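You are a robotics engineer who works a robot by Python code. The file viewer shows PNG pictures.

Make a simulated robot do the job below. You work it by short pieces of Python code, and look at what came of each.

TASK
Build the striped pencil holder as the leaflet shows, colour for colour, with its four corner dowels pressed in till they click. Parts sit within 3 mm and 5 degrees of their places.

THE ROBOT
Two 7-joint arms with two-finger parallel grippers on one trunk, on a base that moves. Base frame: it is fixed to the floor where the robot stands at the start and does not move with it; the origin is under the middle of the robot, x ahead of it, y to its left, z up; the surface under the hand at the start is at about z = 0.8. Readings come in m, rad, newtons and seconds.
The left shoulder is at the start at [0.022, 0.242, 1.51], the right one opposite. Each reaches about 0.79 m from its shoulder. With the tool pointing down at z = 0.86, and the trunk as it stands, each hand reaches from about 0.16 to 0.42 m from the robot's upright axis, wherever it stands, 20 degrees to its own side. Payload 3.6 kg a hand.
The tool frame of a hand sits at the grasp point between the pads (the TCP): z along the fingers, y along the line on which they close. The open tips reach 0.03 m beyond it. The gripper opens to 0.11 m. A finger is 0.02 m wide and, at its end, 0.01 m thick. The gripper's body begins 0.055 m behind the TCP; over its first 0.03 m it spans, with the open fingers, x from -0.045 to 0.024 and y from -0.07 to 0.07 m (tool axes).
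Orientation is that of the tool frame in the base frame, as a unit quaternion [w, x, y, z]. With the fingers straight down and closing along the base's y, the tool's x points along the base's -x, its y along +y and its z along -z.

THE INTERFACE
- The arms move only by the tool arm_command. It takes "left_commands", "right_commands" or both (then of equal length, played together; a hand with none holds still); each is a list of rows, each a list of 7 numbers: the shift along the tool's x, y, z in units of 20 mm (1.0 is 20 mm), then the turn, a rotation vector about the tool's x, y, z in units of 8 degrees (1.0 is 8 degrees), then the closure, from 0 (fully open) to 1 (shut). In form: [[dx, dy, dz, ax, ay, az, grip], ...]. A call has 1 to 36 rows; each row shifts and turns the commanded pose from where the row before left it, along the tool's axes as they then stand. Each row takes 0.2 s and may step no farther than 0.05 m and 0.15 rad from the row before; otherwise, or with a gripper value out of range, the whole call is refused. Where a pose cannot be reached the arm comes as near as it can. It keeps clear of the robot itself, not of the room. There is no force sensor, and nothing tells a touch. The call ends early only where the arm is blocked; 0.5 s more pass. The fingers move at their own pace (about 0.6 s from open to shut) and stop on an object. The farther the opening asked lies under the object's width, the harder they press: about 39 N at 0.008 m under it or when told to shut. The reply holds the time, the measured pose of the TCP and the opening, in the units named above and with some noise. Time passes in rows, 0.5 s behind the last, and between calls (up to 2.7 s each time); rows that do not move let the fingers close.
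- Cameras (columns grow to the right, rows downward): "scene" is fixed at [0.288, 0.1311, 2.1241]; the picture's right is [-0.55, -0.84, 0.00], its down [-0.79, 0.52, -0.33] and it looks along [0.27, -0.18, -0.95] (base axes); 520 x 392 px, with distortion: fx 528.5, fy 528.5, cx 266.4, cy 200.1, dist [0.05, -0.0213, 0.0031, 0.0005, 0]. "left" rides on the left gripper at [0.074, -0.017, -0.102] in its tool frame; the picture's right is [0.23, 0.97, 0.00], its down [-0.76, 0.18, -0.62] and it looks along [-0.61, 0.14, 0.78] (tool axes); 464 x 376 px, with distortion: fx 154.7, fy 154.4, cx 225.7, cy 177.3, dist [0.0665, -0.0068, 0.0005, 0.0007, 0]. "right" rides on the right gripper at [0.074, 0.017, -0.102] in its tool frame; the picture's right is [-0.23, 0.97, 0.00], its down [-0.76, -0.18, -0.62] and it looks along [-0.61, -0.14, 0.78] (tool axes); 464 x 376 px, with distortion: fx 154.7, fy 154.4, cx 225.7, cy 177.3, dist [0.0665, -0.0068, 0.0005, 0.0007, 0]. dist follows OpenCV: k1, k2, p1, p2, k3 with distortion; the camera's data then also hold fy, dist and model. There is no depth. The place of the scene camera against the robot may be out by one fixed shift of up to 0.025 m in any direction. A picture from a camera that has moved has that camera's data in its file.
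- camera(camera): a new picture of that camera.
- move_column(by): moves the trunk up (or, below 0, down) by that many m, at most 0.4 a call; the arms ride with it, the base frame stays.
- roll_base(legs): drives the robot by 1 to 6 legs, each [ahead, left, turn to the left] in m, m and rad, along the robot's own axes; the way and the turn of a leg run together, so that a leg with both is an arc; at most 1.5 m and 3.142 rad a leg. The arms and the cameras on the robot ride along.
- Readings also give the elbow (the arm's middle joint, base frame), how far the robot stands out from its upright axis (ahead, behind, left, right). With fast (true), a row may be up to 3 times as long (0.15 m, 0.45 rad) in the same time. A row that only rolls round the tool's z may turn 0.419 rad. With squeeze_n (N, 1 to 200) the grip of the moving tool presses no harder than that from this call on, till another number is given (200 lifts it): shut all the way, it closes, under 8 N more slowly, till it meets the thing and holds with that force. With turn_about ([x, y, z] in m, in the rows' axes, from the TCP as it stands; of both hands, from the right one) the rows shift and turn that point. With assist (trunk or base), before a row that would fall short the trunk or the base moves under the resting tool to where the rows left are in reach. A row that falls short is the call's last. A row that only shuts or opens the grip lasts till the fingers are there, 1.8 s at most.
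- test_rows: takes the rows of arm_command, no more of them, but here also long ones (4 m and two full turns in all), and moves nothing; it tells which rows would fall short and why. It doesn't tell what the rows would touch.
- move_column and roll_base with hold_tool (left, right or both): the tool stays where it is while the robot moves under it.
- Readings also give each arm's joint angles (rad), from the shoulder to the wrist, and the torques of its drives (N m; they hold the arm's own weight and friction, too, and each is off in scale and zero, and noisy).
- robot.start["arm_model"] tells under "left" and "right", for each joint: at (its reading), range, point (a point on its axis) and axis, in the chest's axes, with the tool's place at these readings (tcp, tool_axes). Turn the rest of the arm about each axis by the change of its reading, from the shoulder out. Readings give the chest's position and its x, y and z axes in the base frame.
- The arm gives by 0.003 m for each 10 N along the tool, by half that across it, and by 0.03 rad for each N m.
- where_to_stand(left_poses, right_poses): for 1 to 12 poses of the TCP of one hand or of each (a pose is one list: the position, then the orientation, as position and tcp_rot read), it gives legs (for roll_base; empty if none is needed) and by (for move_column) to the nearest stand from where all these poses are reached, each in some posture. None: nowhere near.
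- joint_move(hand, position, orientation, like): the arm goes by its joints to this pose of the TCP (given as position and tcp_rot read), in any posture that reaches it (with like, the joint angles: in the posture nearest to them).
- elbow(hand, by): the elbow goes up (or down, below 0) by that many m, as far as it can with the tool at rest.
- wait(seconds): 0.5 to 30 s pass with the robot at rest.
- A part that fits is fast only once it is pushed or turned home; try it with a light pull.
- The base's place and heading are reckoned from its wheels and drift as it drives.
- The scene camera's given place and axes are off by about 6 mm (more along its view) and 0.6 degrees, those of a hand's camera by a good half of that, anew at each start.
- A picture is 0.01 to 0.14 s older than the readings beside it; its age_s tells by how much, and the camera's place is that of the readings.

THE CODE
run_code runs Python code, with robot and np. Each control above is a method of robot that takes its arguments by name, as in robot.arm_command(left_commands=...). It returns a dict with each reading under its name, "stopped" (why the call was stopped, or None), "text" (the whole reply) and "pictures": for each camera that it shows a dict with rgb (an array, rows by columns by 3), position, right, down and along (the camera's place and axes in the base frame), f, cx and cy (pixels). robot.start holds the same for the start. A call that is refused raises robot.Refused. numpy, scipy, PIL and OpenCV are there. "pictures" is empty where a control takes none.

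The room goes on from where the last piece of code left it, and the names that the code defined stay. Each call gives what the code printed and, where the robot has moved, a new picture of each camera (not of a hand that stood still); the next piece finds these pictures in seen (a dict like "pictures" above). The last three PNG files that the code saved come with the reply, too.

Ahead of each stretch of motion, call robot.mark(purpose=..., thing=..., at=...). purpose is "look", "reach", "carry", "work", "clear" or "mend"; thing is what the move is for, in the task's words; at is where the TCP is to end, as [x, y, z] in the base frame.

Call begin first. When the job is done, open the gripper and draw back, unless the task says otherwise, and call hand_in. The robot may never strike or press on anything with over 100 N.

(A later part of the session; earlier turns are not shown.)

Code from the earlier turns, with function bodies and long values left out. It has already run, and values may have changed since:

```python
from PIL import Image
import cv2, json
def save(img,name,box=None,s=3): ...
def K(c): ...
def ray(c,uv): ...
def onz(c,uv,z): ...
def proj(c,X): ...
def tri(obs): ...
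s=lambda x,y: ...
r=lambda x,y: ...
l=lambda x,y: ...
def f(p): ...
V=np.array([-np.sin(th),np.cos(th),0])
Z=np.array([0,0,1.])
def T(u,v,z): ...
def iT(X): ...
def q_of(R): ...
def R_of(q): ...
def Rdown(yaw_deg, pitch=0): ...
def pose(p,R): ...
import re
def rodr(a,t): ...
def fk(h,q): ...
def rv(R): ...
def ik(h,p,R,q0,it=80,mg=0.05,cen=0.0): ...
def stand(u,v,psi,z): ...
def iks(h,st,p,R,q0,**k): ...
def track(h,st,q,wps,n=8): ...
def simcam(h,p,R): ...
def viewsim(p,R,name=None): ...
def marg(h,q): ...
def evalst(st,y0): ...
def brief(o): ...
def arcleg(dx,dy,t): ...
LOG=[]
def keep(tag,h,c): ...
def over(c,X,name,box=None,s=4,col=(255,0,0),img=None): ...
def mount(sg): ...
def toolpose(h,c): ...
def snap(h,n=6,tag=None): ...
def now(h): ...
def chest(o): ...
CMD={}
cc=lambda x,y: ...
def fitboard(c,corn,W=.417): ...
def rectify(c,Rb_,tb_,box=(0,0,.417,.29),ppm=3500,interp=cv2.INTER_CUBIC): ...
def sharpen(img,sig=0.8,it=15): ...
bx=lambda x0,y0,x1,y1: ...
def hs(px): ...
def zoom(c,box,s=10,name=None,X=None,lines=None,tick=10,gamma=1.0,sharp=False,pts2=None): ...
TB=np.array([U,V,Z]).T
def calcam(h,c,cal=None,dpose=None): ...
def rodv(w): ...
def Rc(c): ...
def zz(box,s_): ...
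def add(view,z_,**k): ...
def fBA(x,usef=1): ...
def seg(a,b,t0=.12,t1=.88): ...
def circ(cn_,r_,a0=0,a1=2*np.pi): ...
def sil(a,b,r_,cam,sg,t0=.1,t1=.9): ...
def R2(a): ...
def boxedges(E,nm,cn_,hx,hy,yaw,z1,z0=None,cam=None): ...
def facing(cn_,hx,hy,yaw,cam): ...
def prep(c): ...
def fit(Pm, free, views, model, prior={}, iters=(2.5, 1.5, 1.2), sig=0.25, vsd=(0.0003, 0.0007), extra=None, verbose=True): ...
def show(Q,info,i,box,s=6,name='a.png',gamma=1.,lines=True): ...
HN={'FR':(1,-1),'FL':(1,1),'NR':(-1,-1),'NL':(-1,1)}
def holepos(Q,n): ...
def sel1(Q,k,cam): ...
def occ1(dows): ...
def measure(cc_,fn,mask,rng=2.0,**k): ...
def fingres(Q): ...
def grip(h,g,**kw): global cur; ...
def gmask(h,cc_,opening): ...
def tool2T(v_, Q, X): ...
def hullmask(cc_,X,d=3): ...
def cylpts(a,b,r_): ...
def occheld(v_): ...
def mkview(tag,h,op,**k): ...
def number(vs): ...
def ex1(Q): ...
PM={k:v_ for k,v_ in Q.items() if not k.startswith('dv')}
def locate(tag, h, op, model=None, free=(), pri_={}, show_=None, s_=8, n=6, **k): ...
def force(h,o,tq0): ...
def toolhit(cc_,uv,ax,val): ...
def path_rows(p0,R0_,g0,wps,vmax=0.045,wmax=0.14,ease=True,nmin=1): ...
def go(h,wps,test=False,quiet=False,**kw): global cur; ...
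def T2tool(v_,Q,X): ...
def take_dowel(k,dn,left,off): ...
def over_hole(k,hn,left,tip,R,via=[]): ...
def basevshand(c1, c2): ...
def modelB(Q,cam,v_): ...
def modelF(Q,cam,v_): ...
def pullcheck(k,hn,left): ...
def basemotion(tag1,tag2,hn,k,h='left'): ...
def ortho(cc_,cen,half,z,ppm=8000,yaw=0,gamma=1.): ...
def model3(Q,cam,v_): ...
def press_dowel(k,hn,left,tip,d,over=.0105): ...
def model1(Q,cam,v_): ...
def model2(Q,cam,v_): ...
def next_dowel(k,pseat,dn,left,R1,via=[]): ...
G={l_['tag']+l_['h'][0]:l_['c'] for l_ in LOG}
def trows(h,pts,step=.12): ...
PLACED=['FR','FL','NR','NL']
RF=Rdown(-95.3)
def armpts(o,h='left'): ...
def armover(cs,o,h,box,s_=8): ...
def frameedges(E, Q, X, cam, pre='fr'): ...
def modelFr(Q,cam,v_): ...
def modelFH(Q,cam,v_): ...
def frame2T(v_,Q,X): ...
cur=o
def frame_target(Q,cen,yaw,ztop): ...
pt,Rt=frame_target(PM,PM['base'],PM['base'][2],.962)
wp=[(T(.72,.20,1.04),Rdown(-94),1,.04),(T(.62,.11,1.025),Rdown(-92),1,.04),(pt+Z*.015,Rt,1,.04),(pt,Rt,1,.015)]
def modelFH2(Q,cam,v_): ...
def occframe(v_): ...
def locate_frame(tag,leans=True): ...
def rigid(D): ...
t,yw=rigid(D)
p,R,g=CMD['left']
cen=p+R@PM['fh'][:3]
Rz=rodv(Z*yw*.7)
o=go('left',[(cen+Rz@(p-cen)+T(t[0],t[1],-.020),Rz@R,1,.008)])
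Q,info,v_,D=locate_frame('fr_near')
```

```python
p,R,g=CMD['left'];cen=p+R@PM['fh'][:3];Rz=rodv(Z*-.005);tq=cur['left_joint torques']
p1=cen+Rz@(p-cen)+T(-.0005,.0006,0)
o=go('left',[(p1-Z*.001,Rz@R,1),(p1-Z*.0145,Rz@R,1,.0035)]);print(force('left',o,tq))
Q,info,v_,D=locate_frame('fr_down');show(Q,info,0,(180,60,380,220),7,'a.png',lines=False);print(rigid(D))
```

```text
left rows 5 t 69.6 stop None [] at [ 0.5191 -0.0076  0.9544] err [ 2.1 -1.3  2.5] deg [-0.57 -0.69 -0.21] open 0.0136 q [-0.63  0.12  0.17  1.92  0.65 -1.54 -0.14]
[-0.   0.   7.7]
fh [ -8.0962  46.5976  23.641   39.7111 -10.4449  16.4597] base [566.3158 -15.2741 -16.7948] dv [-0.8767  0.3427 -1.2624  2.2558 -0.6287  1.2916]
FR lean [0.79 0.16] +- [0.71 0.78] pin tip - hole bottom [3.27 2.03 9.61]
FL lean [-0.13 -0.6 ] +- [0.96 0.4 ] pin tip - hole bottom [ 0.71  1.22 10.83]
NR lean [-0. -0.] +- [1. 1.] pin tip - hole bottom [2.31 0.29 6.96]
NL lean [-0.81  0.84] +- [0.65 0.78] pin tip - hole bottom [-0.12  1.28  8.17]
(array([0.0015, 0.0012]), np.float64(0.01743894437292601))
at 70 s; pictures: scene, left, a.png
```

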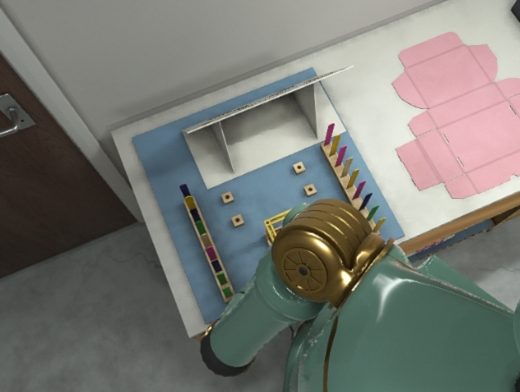

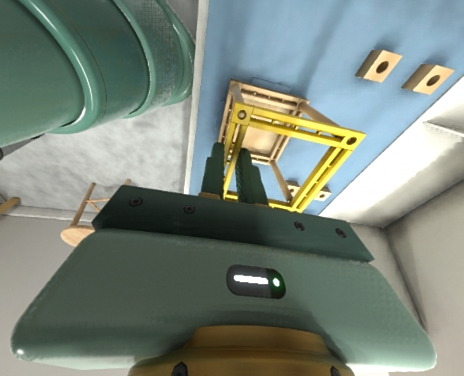

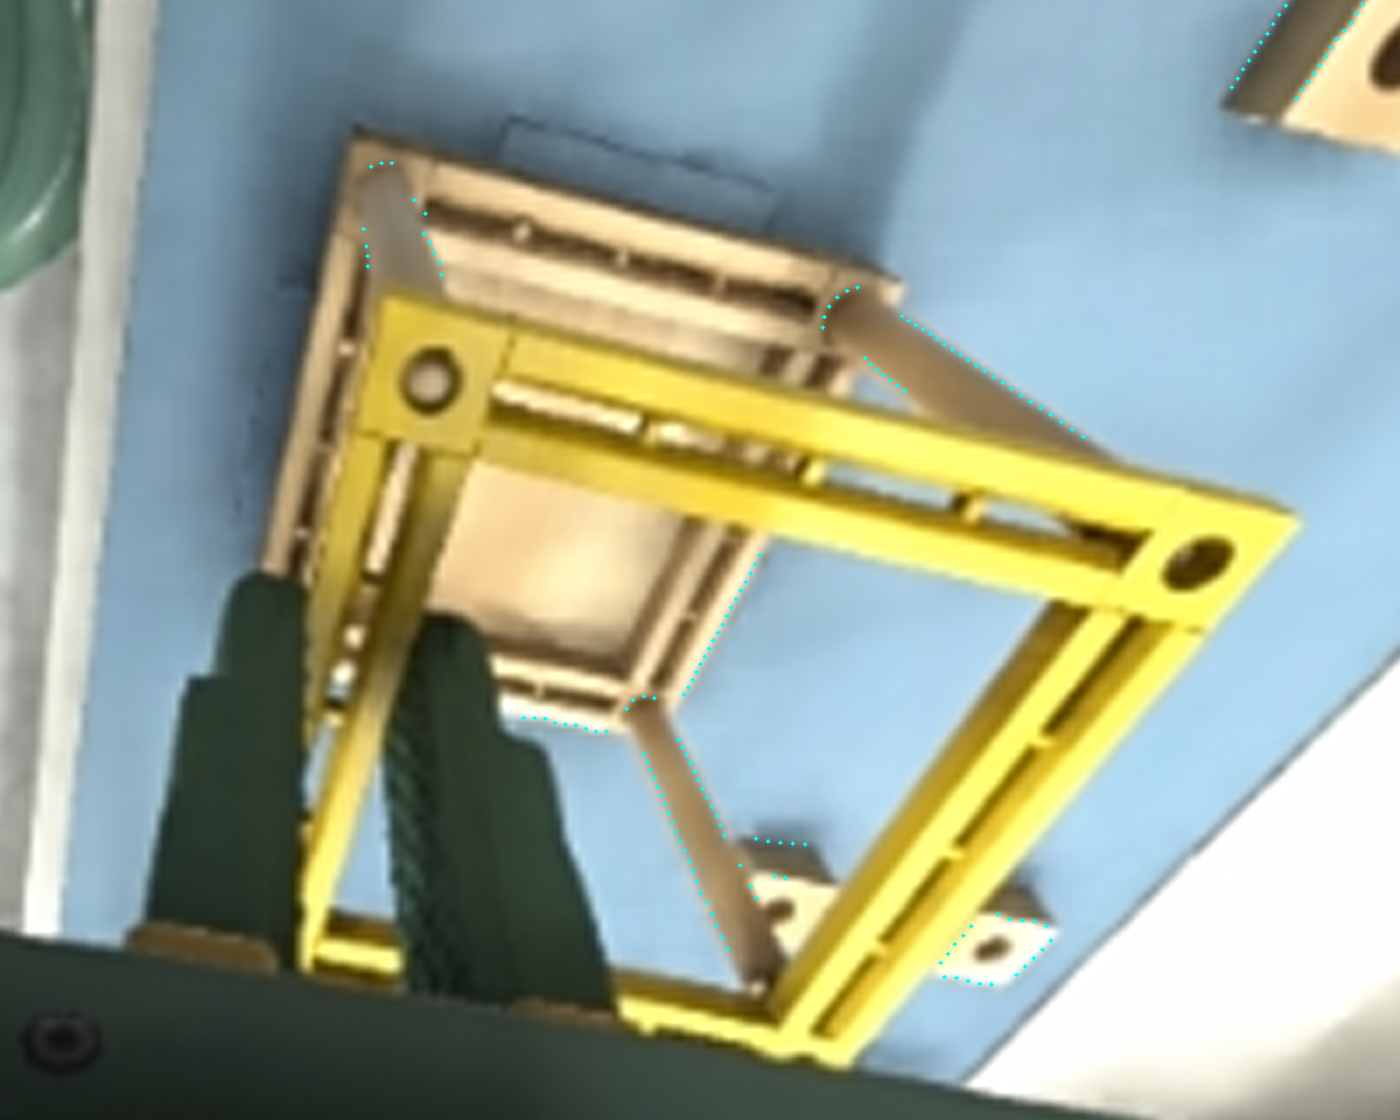

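```python
best=[]
for rx,ry in [(-.03,0),(-.03,-.03),(-.03,.03),(-.06,-.04),(-.06,.04),(0,-.04)]:
    f0=np.array([-.0082,.0479,.0245+rx*.048,rx,ry,0]);P2=dict(PM);P2['fh']=f0
    vv=number([mkview('fr_down','left',.015,dow=[],placed=PLACED)])
    Q1,i1=fit(P2,['fh'],vv,lambda Q,cam,v:{k:f for k,f in modelFH(Q,cam,v).items() if k.startswith('fr')},{},iters=(3,2.5,2,1.5,1.2),vsd=None,verbose=False)
    r_=np.abs(i1['rs'][0]);print(np.round(Q1['fh']*1000,1),len(r_),(r_<.3).sum(),np.median(r_).round(2));best.append(((r_<.3).sum(),Q1,i1))
_,Q1,i1=max(best,key=lambda x:x[0]);Q['fh']=Q1['fh']
for n,(a,b) in HN.items():
    pin=np.r_[holepos(Q,n)[:2]+Q['lean'+n]*1.12,Q['zsh2']+.0125];print(n,np.round((pin-frame2T(v_,Q,[a*Q['hp'],b*Q['hp'],-.008]))*1000,1))
show(Q1,i1,0,(180,60,380,220),7,'a.png');zoom(v_['c'],(265,170,325,215),18,'b.png',gamma=.7);
```

```text
[ -7.7  47.3  21.7 -54.5 -25.4  -4.5] 258 217 0.17
[ -7.7  47.3  21.7 -54.5 -25.4  -4.5] 258 217 0.17
[ -7.7  47.3  21.7 -54.5 -25.4  -4.5] 258 217 0.17
[ -7.7  47.3  21.7 -54.5 -25.4  -4.5] 258 217 0.17
[ -7.7  47.3  21.7 -54.5 -25.3  -4.5] 258 216 0.17
[ -8.8  46.4  24.3 -15.4 -49.5  19.9] 169 88 0.27
FR [0.9 0.7 2.5]
FL [ 0.3 -0.1  5.1]
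NR [-0.2  1.1  8.8]
NL [-0.7  2.1 11.4]
at 70 s; pictures: a.png, b.png
```

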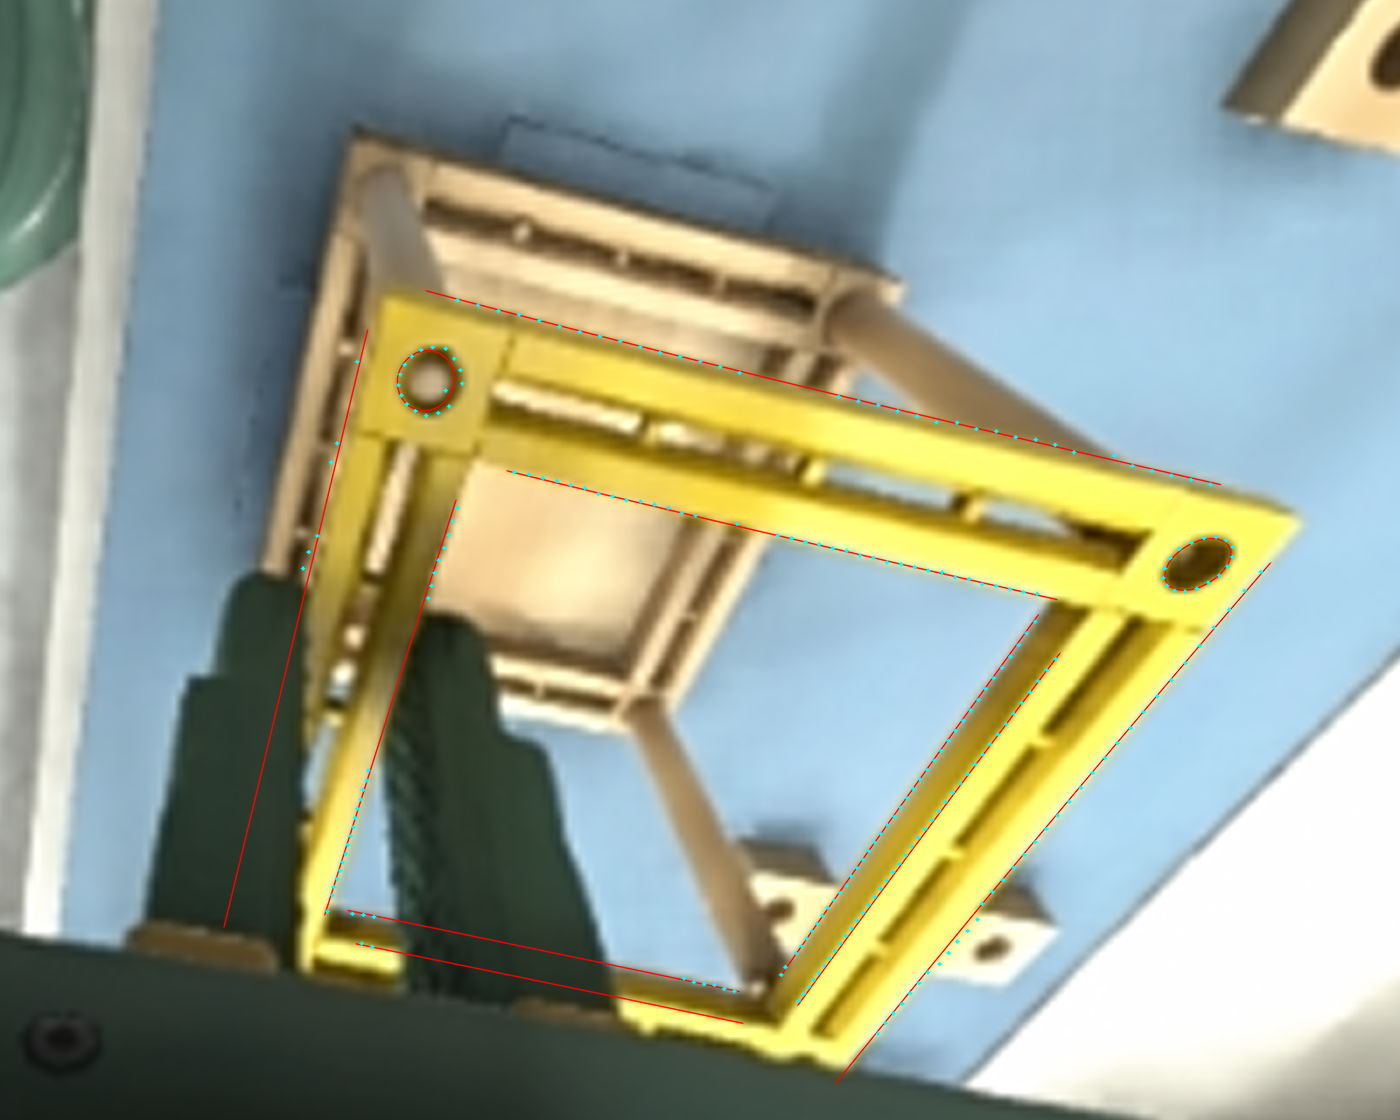

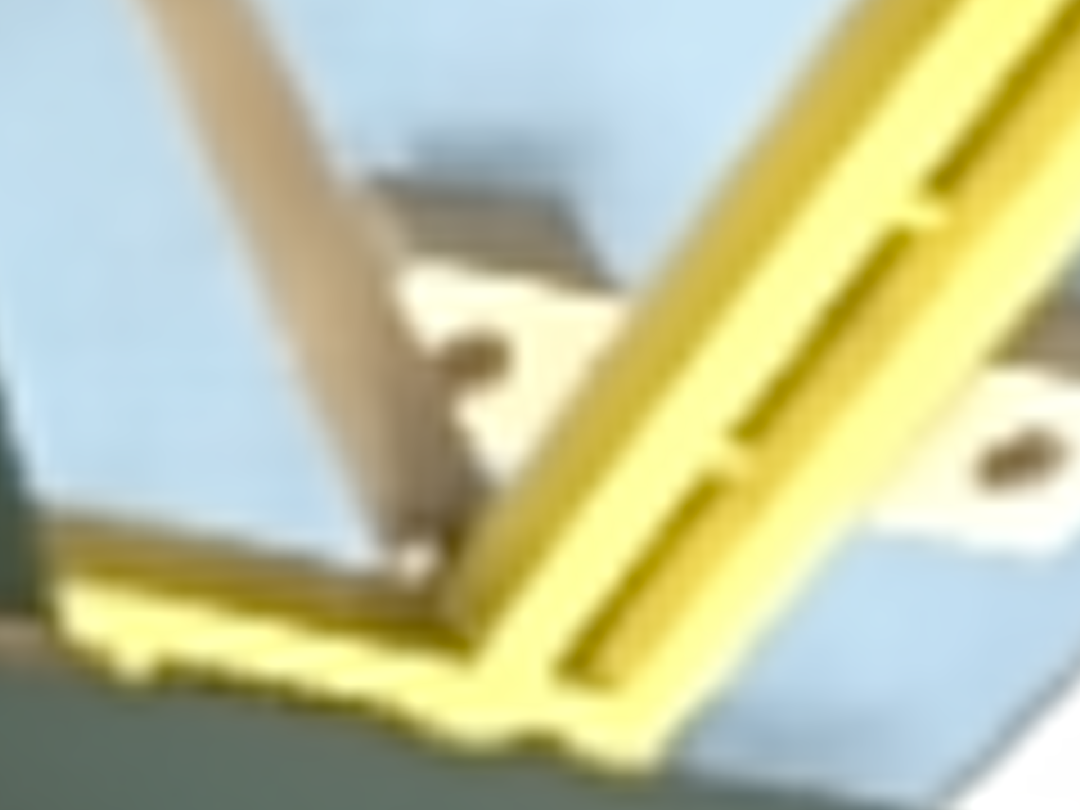

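```python
FH_level=np.array([-.00815,.048,.0245,-.002,-.001,.001]);FH_down=Q1['fh'].copy()
def occframe2(v_,fh):
    f=occframe(v_)
    def g_(Q,cc_): Q=dict(Q);Q['fh']=fh;return f(Q,cc_)
    return g_
def modelMB(Q,cam,v_):
    Q=dict(Q);Q['base']=Q[v_['bk']];return model3(Q,cam,v_)
VW=[mkview('d3_mouth','left',.009,dow=['L2'],placed=['FR','FL'],held='h3',bk='b3'),mkview('d4_pre','left',.031,dow=['L2'],placed=['FL'],bk='b4'),mkview('d4_mouth','left',.009,dow=[],placed=['FR','FL'],held='h4',bk='b4'),
 mkview('fr_hover','left',.037,dow=[],placed=PLACED,bk='b5'),mkview('fr_up','left',.015,dow=[],placed=PLACED,bk='b5'),mkview('fr_over','left',.015,dow=[],placed=PLACED,bk='b5'),mkview('fr_near','left',.015,dow=[],placed=PLACED,bk='b5')]
for v in VW[-2:]: v['occ']=occframe2(v,FH_level)
number(VW);P2=dict(PM);P2.update(b3=np.array([.5668,-.0167,-.012]),b4=np.array([.5672,-.0158,-.013]),b5=PM['base'].copy())
Q2,i2=fit(P2,['b3','b4','b5','zsh2','rd','rc']+['lean'+n for n in PLACED],VW,modelMB,{'lean'+n:(np.zeros(2),.002) for n in PLACED},iters=(2,1.5,1.2),vsd=(.001,.002))
Image.fromarray(np.hstack([show(Q2,i2,3,(15,140,135,240),6,None),show(Q2,i2,0,(280,120,360,220),6,None)])).save('a.png')
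Image.fromarray(np.hstack([zoom(G['stand1l'],(412,78,447,125),16),zoom(G['d4_mouthl'],(305,155,340,202),16)])).save('b.png')
```

```text
b3       [566.77 -16.62  -9.82] +- [0.19 0.18 1.48]
b4       [567.36 -15.72 -12.22] +- [0.13 0.16 1.49]
b5       [566.57 -15.44 -18.81] +- [0.14 0.13 1.29]
zsh2     917.97 +- 0.16
rd       4.58 +- 0.03
rc       4.91 +- 0.06
leanFR   [ 1.75 -0.14] +- [0.22 0.22]
leanFL   [ 0.01 -0.65] +- [0.15 0.11]
leanNR   [0.75 1.12] +- [0.58 0.66]
leanNL   [-1.  -0.2] +- [0.21 0.18]
dv0      [-0.32 -0.67  0.18 -1.12  0.34  0.07] +- [0.25 0.31 0.21 1.08 1.19 1.1 ]
dv1      [ 0.1   0.63  0.69 -0.1  -0.13  1.82] +- [0.08 0.16 0.24 0.98 0.9  0.82]
dv2      [ 0.51  0.13 -1.24 -1.13  1.43  0.45] +- [0.2  0.23 0.24 1.05 1.05 0.97]
dv3      [-0.03  0.09  0.23  0.08  0.19 -1.13] +- [0.28 0.43 0.55 1.22 1.2  0.86]
dv4      [-0.49 -0.55 -0.96 -1.09 -0.07 -1.17] +- [0.28 0.43 0.53 1.19 1.19 0.86]
dv5      [-0.54  0.37 -0.24  1.14  0.7   2.72] +- [0.24 0.25 0.31 1.12 1.14 0.8 ]
dv6      [-0.41  0.16 -0.35  1.5  -0.38  0.26] +- [0.21 0.22 0.3  1.02 1.14 0.78]
n [431, 393, 290, 357, 343, 236, 245] med|r| [0.16, 0.12, 0.11, 0.12, 0.11, 0.09, 0.09]
at 70 s; pictures: a.png, b.png
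```

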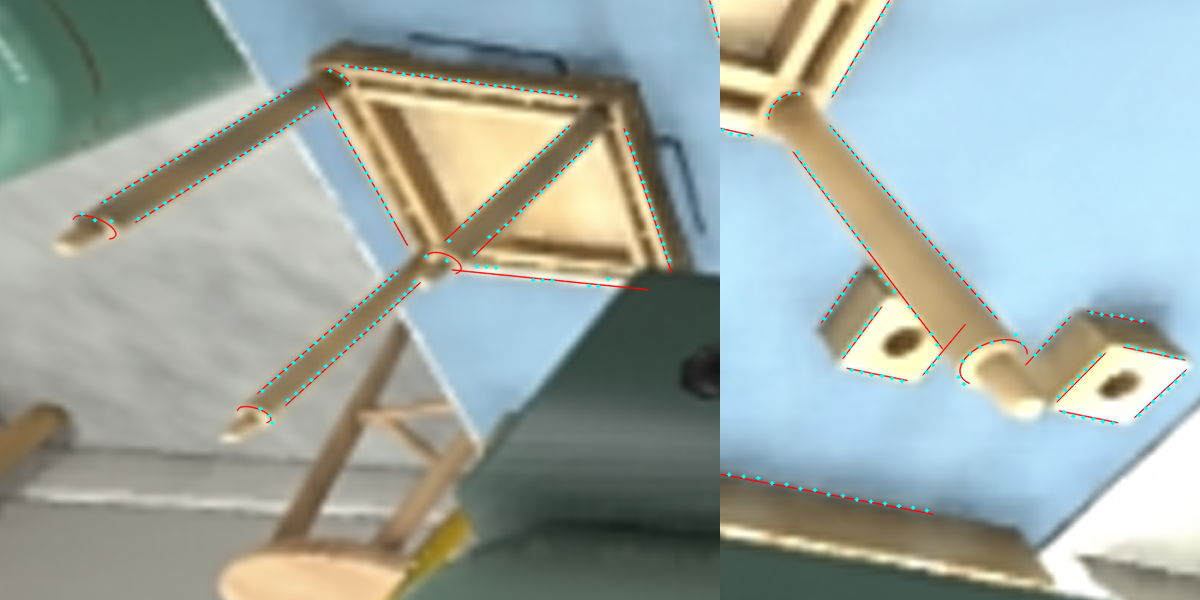

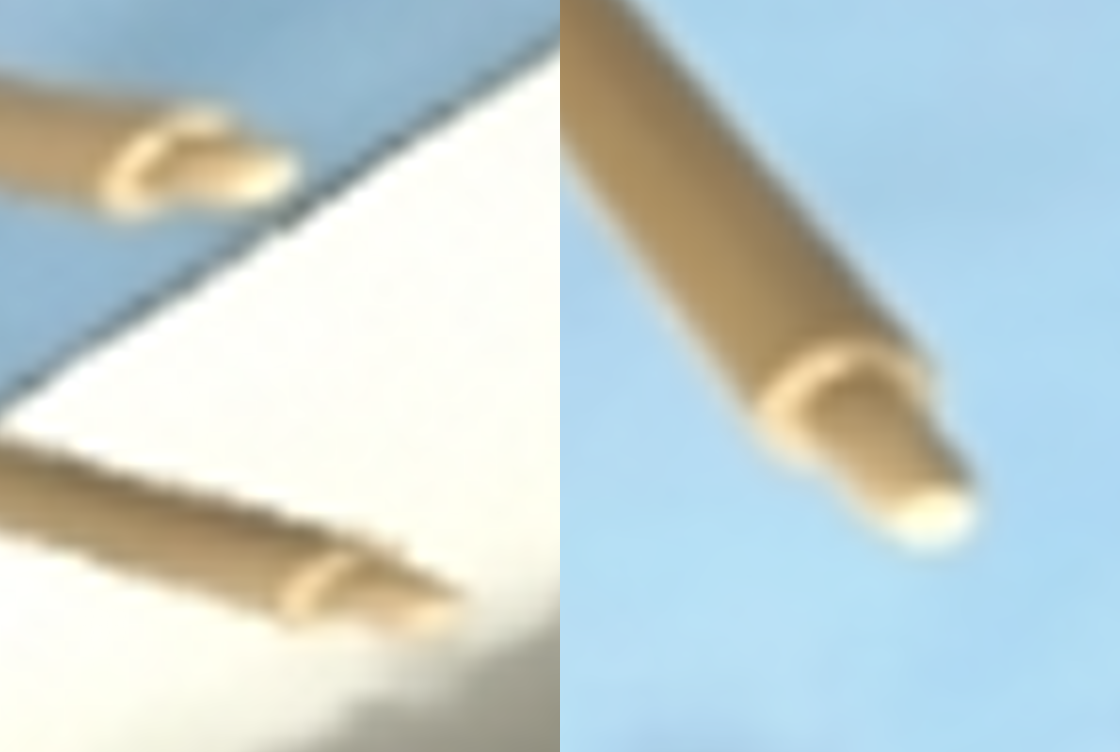

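```python
for k in ['zsh2','rd','rc']+['lean'+n for n in PLACED]: PM[k]=Q2[k]
PM['base']=Q2['b5']
for tag,fh in (('fr_near',FH_level),('fr_down',FH_down)):
    v=mkview(tag,'left',.015,dow=[],placed=PLACED);v['occ']=occframe2(v,fh);vv=number([v])
    Q3,i3=fit(PM,['base']+['lean'+n for n in PLACED],vv,model3,{**{'lean'+n:(PM['lean'+n],.0015) for n in PLACED},'base':(PM['base'],[.001,.001,.01])},iters=(2.5,1.5,1.2),vsd=(.001,.002),verbose=False)
    Q3['fh']=fh;print(tag,Q3['base']*1000)
    for n,(a,b) in HN.items():
        pin=np.r_[holepos(Q3,n)[:2]+Q3['lean'+n]*1.12,Q3['zsh2']+.0125];print('  ',n,np.round(Q3['lean'+n]*1000,2),np.round(i3['sd']['lean'+n]*1000,2),np.round((pin-frame2T(v,Q3,[a*Q3['hp'],b*Q3['hp'],-.008]))*1000,1))
show(Q3,i3,0,(180,60,380,220),7,'a.png');
```

```text
fr_near [566.35   -15.2462 -18.3107]
   FR [ 1.8  -0.73] [0.44 0.47] [ 1.1 -0.5 -3. ]
   FL [ 0.27 -0.97] [1.42 0.51] [ 0.4 -0.8 -3.4]
   NR [0.75 1.12] [1.48 1.48] [-0.1  2.6 -2.9]
   NL [-1.9  1.4] [0.55 0.98] [-2.   2.9 -3.3]
fr_down [566.3683 -15.3577 -17.0774]
   FR [ 1.49 -0.41] [1.01 1.12] [ 1.7 -0.   1.9]
   FL [ 0.32 -0.77] [1.42 0.51] [ 0.8 -0.4  4.5]
   NR [0.75 1.12] [1.48 1.48] [0.6 2.3 8.2]
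   NL [-1.37  1.54] [0.76 0.95] [-1.3  2.8 10.9]
at 70 s; pictures: a.png
```

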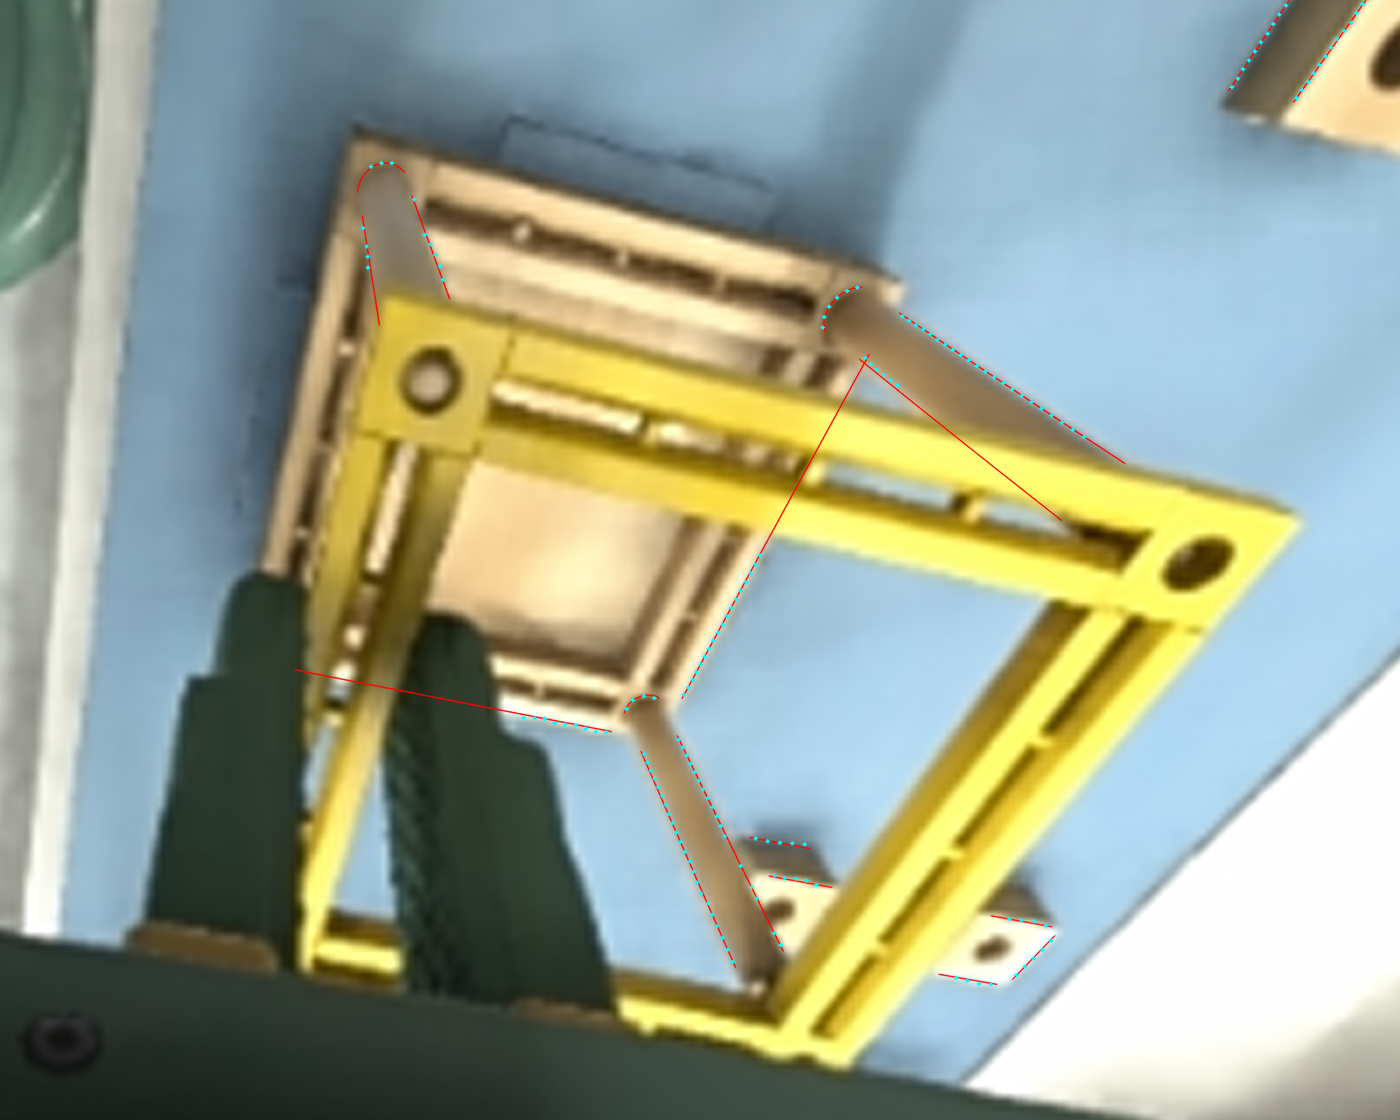

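```python
p,R,g=CMD['left'];robot.mark(purpose='mend',thing='yellow frame',at=[float(x) for x in p])
def about(p,R,piv,w): M=rodv(w);return piv+M@(p-piv),M@R
piv=p+R@np.array([0,0,.0285]);pa,Ra=about(p,R,piv,V*np.radians(-3.8));pa=pa+Z*.006
nl=p+R@np.array([.0397,0,.0285])
pb,Rb2=about(pa,Ra,nl,Z*.010);pb=pb+T(.0006,-.0004,0)
plev,Rlev=about(p,R,nl,Z*.010);plev=plev+T(.0006,-.0004,0)
o=go('left',[(pa,Ra,1,.003,2),(pb,Rb2,1)]);print(force('left',o,tq))
def frame_check(tag,inits):
    c=snap('left',8,tag);best=[]
    for rx,ry in inits:
        P2=dict(PM);P2['fh']=np.array([-.008,.0479,.0245+rx*.048,rx,ry,0]);vv=number([mkview(tag,'left',.015,dow=[],placed=PLACED)])
        Q1,i1=fit(P2,['fh'],vv,lambda Q,cam,v:{k:f for k,f in modelFH(Q,cam,v).items() if k.startswith('fr')},{},iters=(3,2.5,2,1.5,1.2),vsd=None,verbose=False)
        best.append(((np.abs(i1['rs'][0])<.3).sum(),Q1['fh']))
    n_,fh=max(best,key=lambda x:x[0]);print('fh',fh*1000,n_)
    v=mkview(tag,'left',.015,dow=[],placed=PLACED);v['occ']=occframe2(v,fh);vv=number([v])
    Q3,i3=fit(PM,['base']+['lean'+n for n in PLACED],vv,model3,{**{'lean'+n:(PM['lean'+n],.001) for n in PLACED},'base':(PM['base'],[.001,.001,.01])},iters=(2.5,1.5,1.2),vsd=(.001,.002),verbose=False)
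    Q3['fh']=fh;print(tag,Q3['base']*1000)
    for n,(a,b) in HN.items():
        pin=np.r_[holepos(Q3,n)[:2]+Q3['lean'+n]*1.12,Q3['zsh2']+.0125];print('  ',n,np.round(Q3['lean'+n]*1000,2),np.round(i3['sd']['lean'+n]*1000,2),np.round((pin-frame2T(v,Q3,[a*Q3['hp'],b*Q3['hp'],-.008]))*1000,1))
    show(Q3,i3,0,(180,60,380,220),7,'a.png',lines=False);return Q3,v
Q3,v=frame_check('fr_rock',[(0,0),(-.02,-.02),(-.05,-.025)])
```

```text
left rows 4 t 70.8 stop None [] at [ 0.5173 -0.0074  0.9574] err [ 1.2 -0.7 -0.5] deg [ 0.3  -0.18  0.08] open 0.0136 q [-0.64  0.1   0.16  1.94  0.56 -1.53 -0.1 ]
[-0.4  2.3  3.8]
fh [ -7.8366  47.6466  22.0154 -53.6643 -27.5489  -2.6339] 208
fr_rock [566.5583 -15.3008 -16.9565]
   FR [ 1.32 -0.57] [0.74 0.75] [ 0.7 -1.3 -6.3]
   FL [ 0.19 -0.48] [0.97 0.39] [ 1.  -1.2 -4.7]
   NR [0.75 1.12] [1. 1.] [-0.7  2.3  5.5]
   NL [-1.66  0.25] [0.61 0.73] [-1.8  1.4  7. ]
at 71 s; pictures: scene, left, a.png
```

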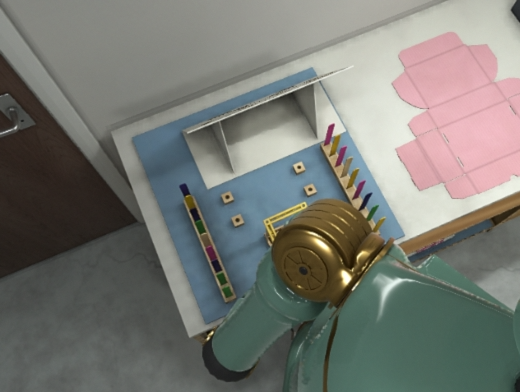

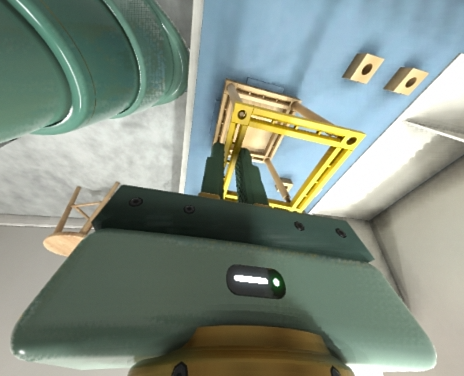

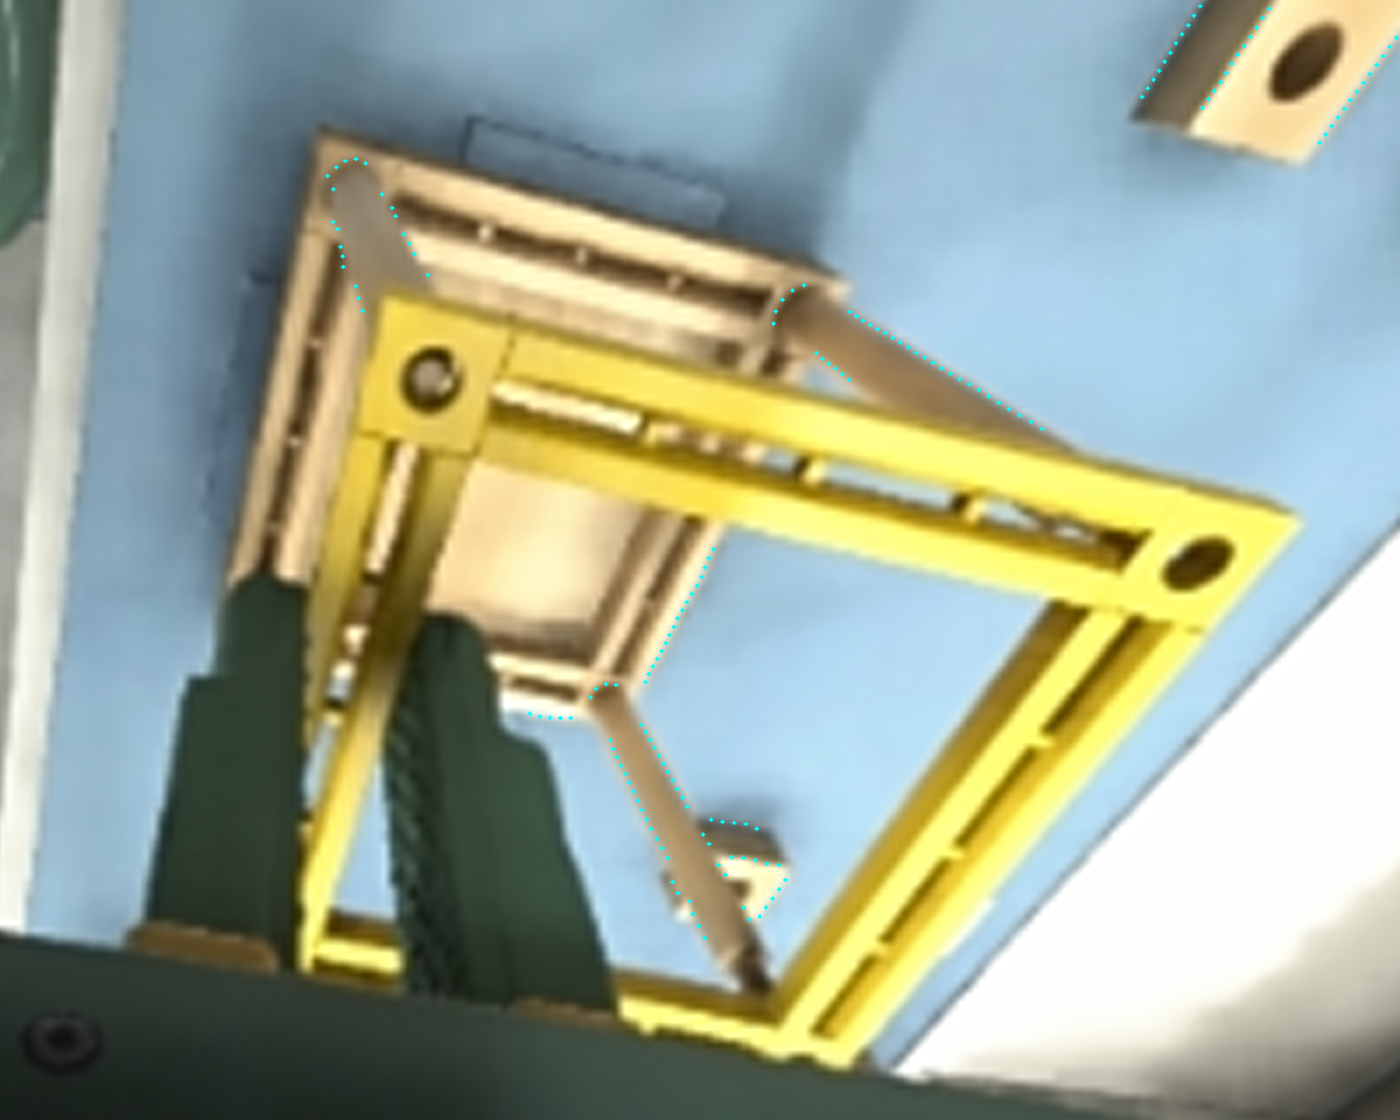

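```python
def level_move(Q3,v,shift=(0,0),yaw=0):
    o_=frame2T(v,Q3,[0,0,0]);n=frame2T(v,Q3,[0,0,1])-o_;w=np.cross(n,[0,0,1]);w=w/np.linalg.norm(w)*np.arccos(n[2])
    pivT=frame2T(v,Q3,[-.0478,0,-.004]);p,R,g=CMD['left'];piv=p+R@T2tool(v,Q3,pivT)
    print('tilt deg',np.degrees(w),'depth at pivot',(Q3['zsh2']+.0125-(pivT[2]-.004))*1000)
    p1,R1=about(p,R,piv,TB@w);p1,R1=about(p1,R1,piv,Z*yaw);return p1+T(shift[0],shift[1],0),R1,piv,TB@w,float(Q3['zsh2']+.0125-(pivT[2]-.004))
p1,R1,piv,w,dep=level_move(Q3,v,(.0006,-.0005),-.003)
p,R,g=CMD['left'];ph,Rh=about(p1,R1,piv,-w*.7)
o=go('left',[(ph,Rh,1,.003,1),(p1,R1,1,.003,5)]);print(force('left',o,tq))
Q3,v=frame_check('fr_level',[(-.05,-.025),(-.09,-.05),(-.08,-.025)])
```

```text
tilt deg [ 0.9338  7.0319 -0.    ] depth at pivot 6.25900917723321
left rows 6 t 73.0 stop None [] at [ 0.5209 -0.0095  0.9576] err [ 0.7 -1.8 -0.5] deg [0.18 0.13 0.11] open 0.0136 q [-0.59  0.13  0.2   1.91  0.77 -1.68 -0.11]
[-0.8  0.9  2.8]
fh [ -7.8049  47.6436  22.0332 -50.4023 -28.8313  -1.881 ] 209
fr_level [566.7568 -15.281  -17.1334]
   FR [ 1.45 -0.44] [0.7  0.79] [ 0.6 -0.3  6.3]
   FL [ 0.09 -0.57] [0.96 0.42] [ 0.5 -0.4  6.6]
   NR [0.75 1.12] [1. 1.] [-0.2  2.9  5.5]
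   NL [-1.    0.23] [0.55 0.87] [-0.7  1.9  5.8]
at 73 s; pictures: scene, left, a.png
```

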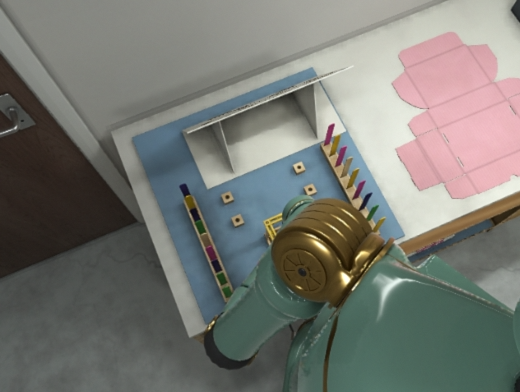

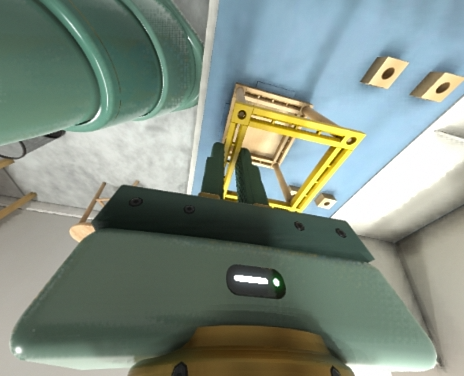

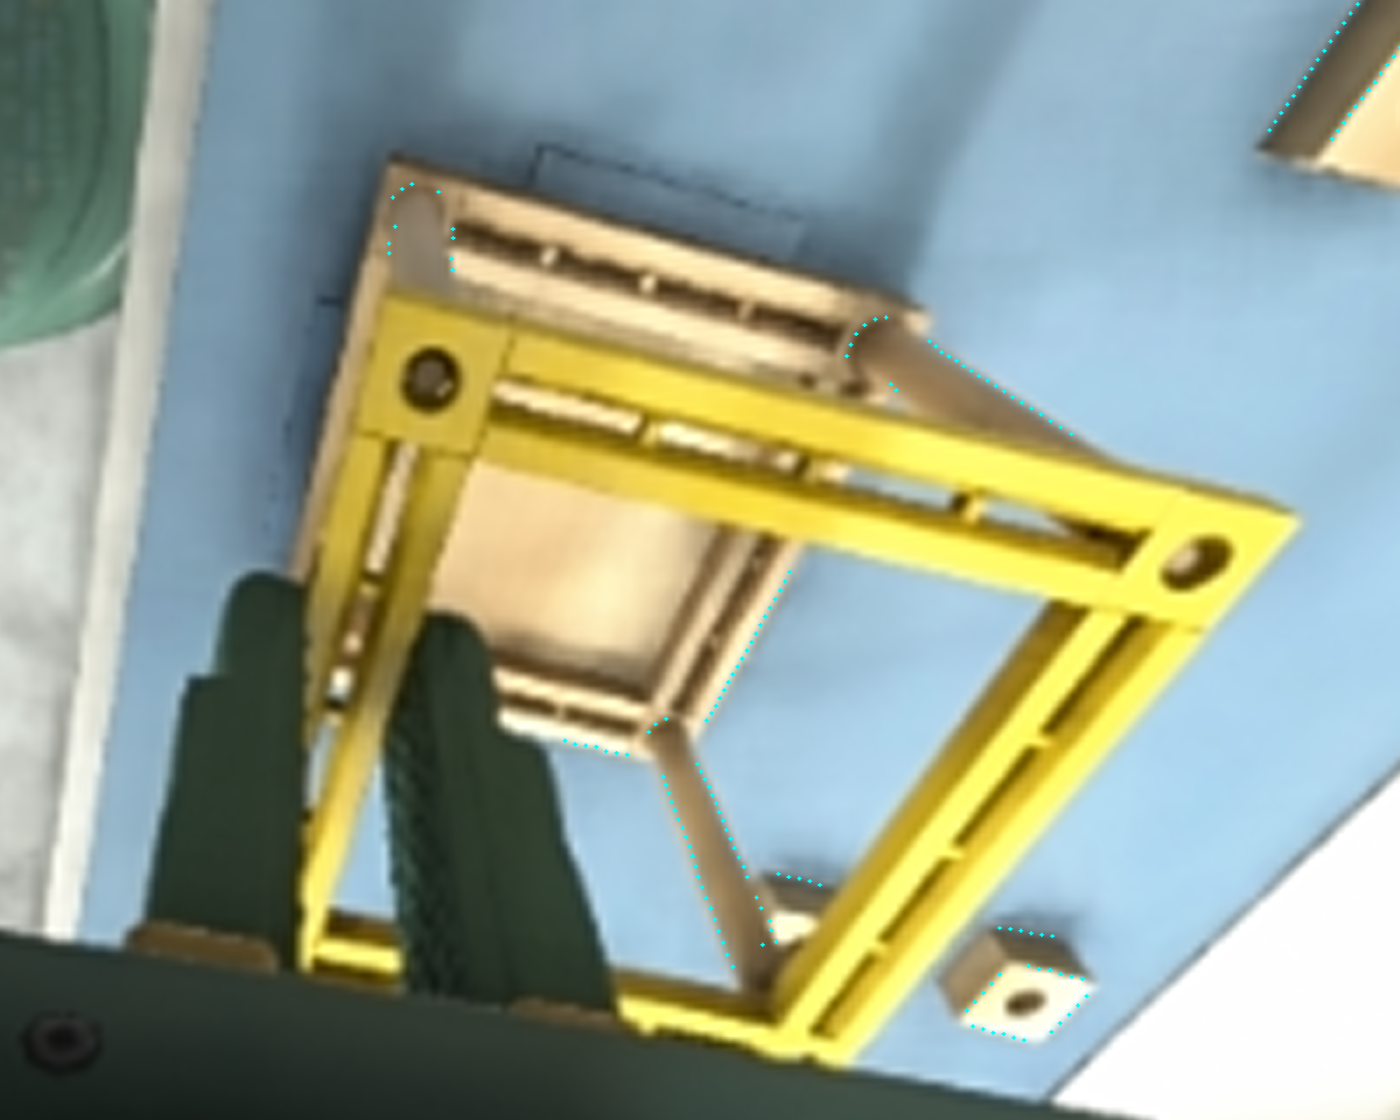

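```python
p,R,g=CMD['left'];robot.mark(purpose='carry',thing='yellow frame',at=[float(x) for x in p-Z*.0065])
o=go('left',[(p+T(0,.0004,-.008),R,1,.003)]);print(force('left',o,tq))
Q3,v=frame_check('fr_seat',[(-.05,-.025),(-.09,-.05),(-.08,-.025)])
```

```text
left rows 3 t 74.0 stop None [] at [ 0.5215 -0.0082  0.95  ] err [ 1.3 -0.9 -0.1] deg [ 0.33 -0.57  0.01] open 0.0135 q [-0.58  0.13  0.19  1.88  0.74 -1.64 -0.12]
[-0.1  1.1  7.1]
fh [ -7.9004  47.9708  22.51   -44.5865 -34.4757   5.4263] 161
fr_seat [566.732  -15.1339 -17.4304]
   FR [ 1.81 -0.14] [0.72 0.79] [ 0.3 -0.1 13. ]
   FL [0.22 0.22] [0.97 0.43] [-0.7  0.3 13.7]
   NR [0.75 1.12] [1. 1.] [-0.8  2.  12.8]
   NL [-1.  -0.2] [1. 1.] [-2.1  0.5 13.4]
at 74 s; pictures: scene, left, a.png
```

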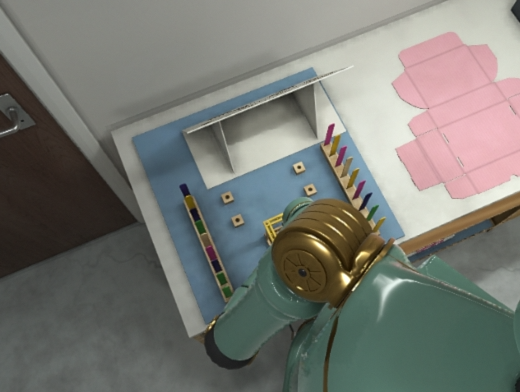

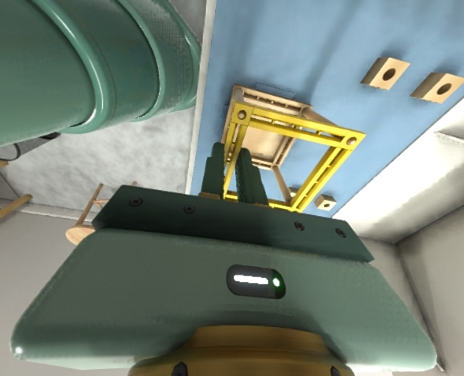

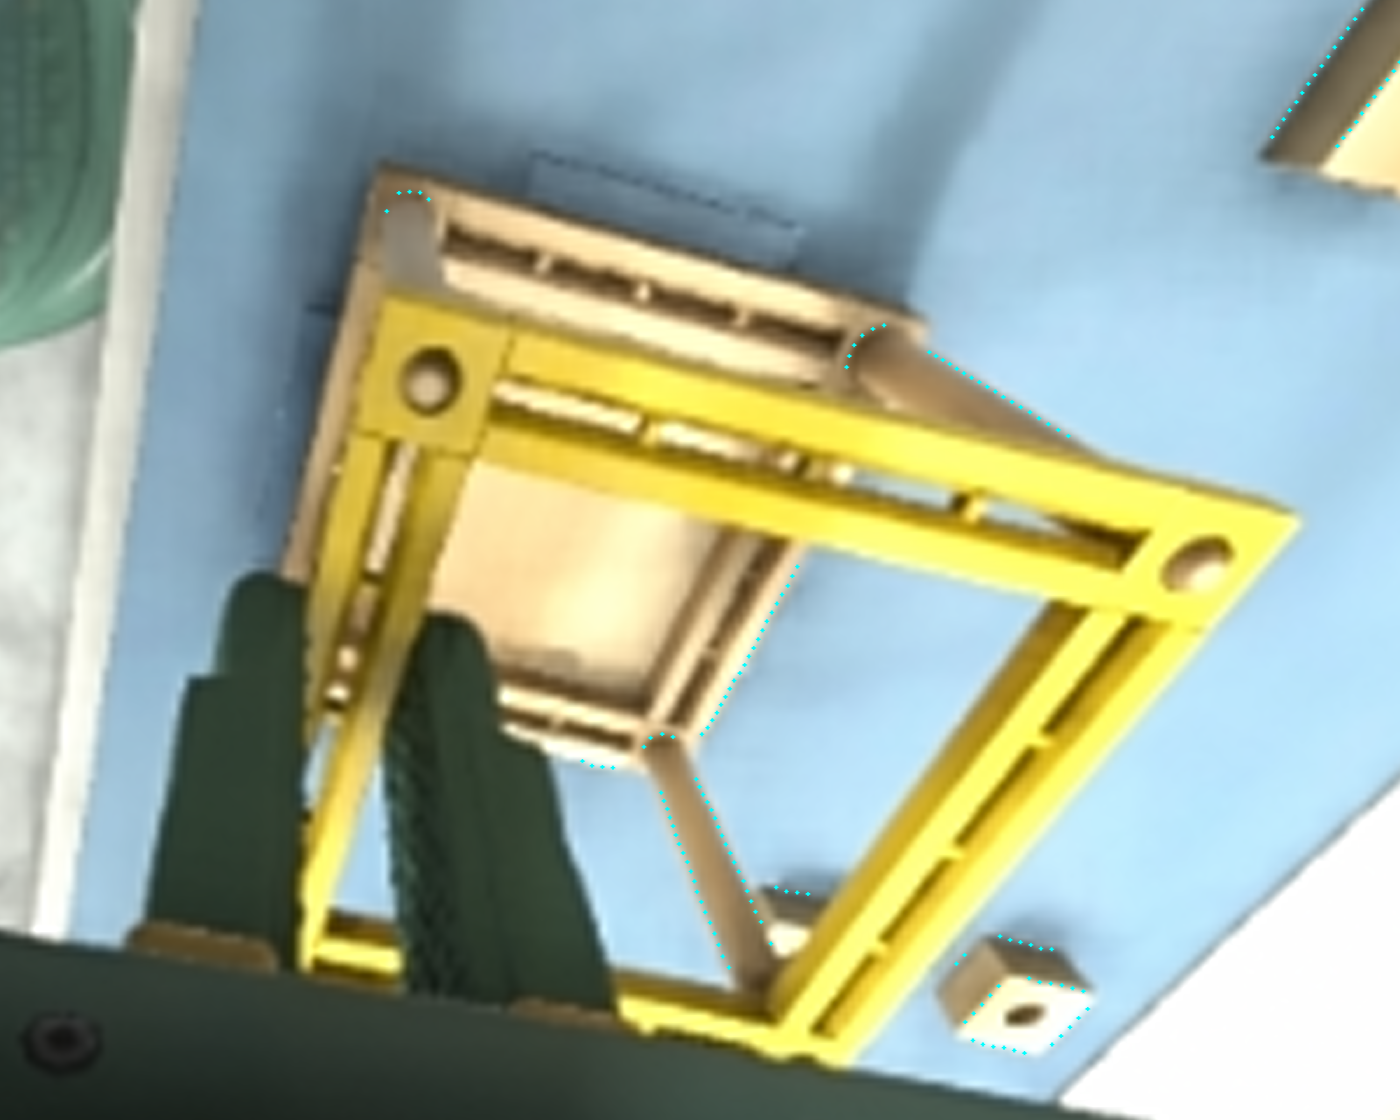

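```python
PM['base']=Q3['base']
o_=frame2T(v,Q3,[0,0,0]);ex=frame2T(v,Q3,[1,0,0])-o_;PM['ring']=np.array([o_[0],o_[1],np.arctan2(ex[1],ex[0])]);PM['zring']=np.array(o_[2]);print(PM['ring'],PM['zring'])
def rackpos(Q,side,i): k=Q['rk'+side];return np.array([k[0],k[1],0])+R2(Q['ty'])@np.array([(i-4)*Q['pitch'],0,0])
PM['pitch']=np.array(.034)
def plane_view(cc_,o_,ex,ez,w=.02,z0=-.03,z1=.012,ppm=12000,gamma=.8):
    xs=np.arange(-w,w,1/ppm);zs=np.arange(z1,z0,-1/ppm);a,b=np.meshgrid(xs,zs)
    X=(o_+a.reshape(-1,1)*ex+b.reshape(-1,1)*ez)@TB.T;uv=proj(cc_,X).astype(np.float32).reshape(a.shape+(2,))
    return ((np.clip(cv2.remap(np.asarray(cc_['rgb'],np.float32),uv[...,0],uv[...,1],cv2.INTER_CUBIC),0,255)/255)**gamma*255).astype(np.uint8)
G={l_['tag']+l_['h'][0]:l_['c'] for l_ in LOG}
ey=R2(PM['ty'])@[0,1,0];ez=np.array([0,0,1.])
ims=[plane_view(calcam('left',G[t]),rackpos(PM,sd,i)+[0,0,.95],ey,ez) for t,sd,i in [('stand1l','R',0),('stand1l','R',1),('stand1l','R',3),('d1_prel','R',5),('d1_overl','R',2),('fr_hoverl','L',3)]]
Image.fromarray(np.vstack([np.hstack(ims[:3]),np.hstack(ims[3:])])).save('a.png')
```

```text
[ 0.5681 -0.0155 -0.0099] 0.9252457377205471
at 74 s; pictures: a.png
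```

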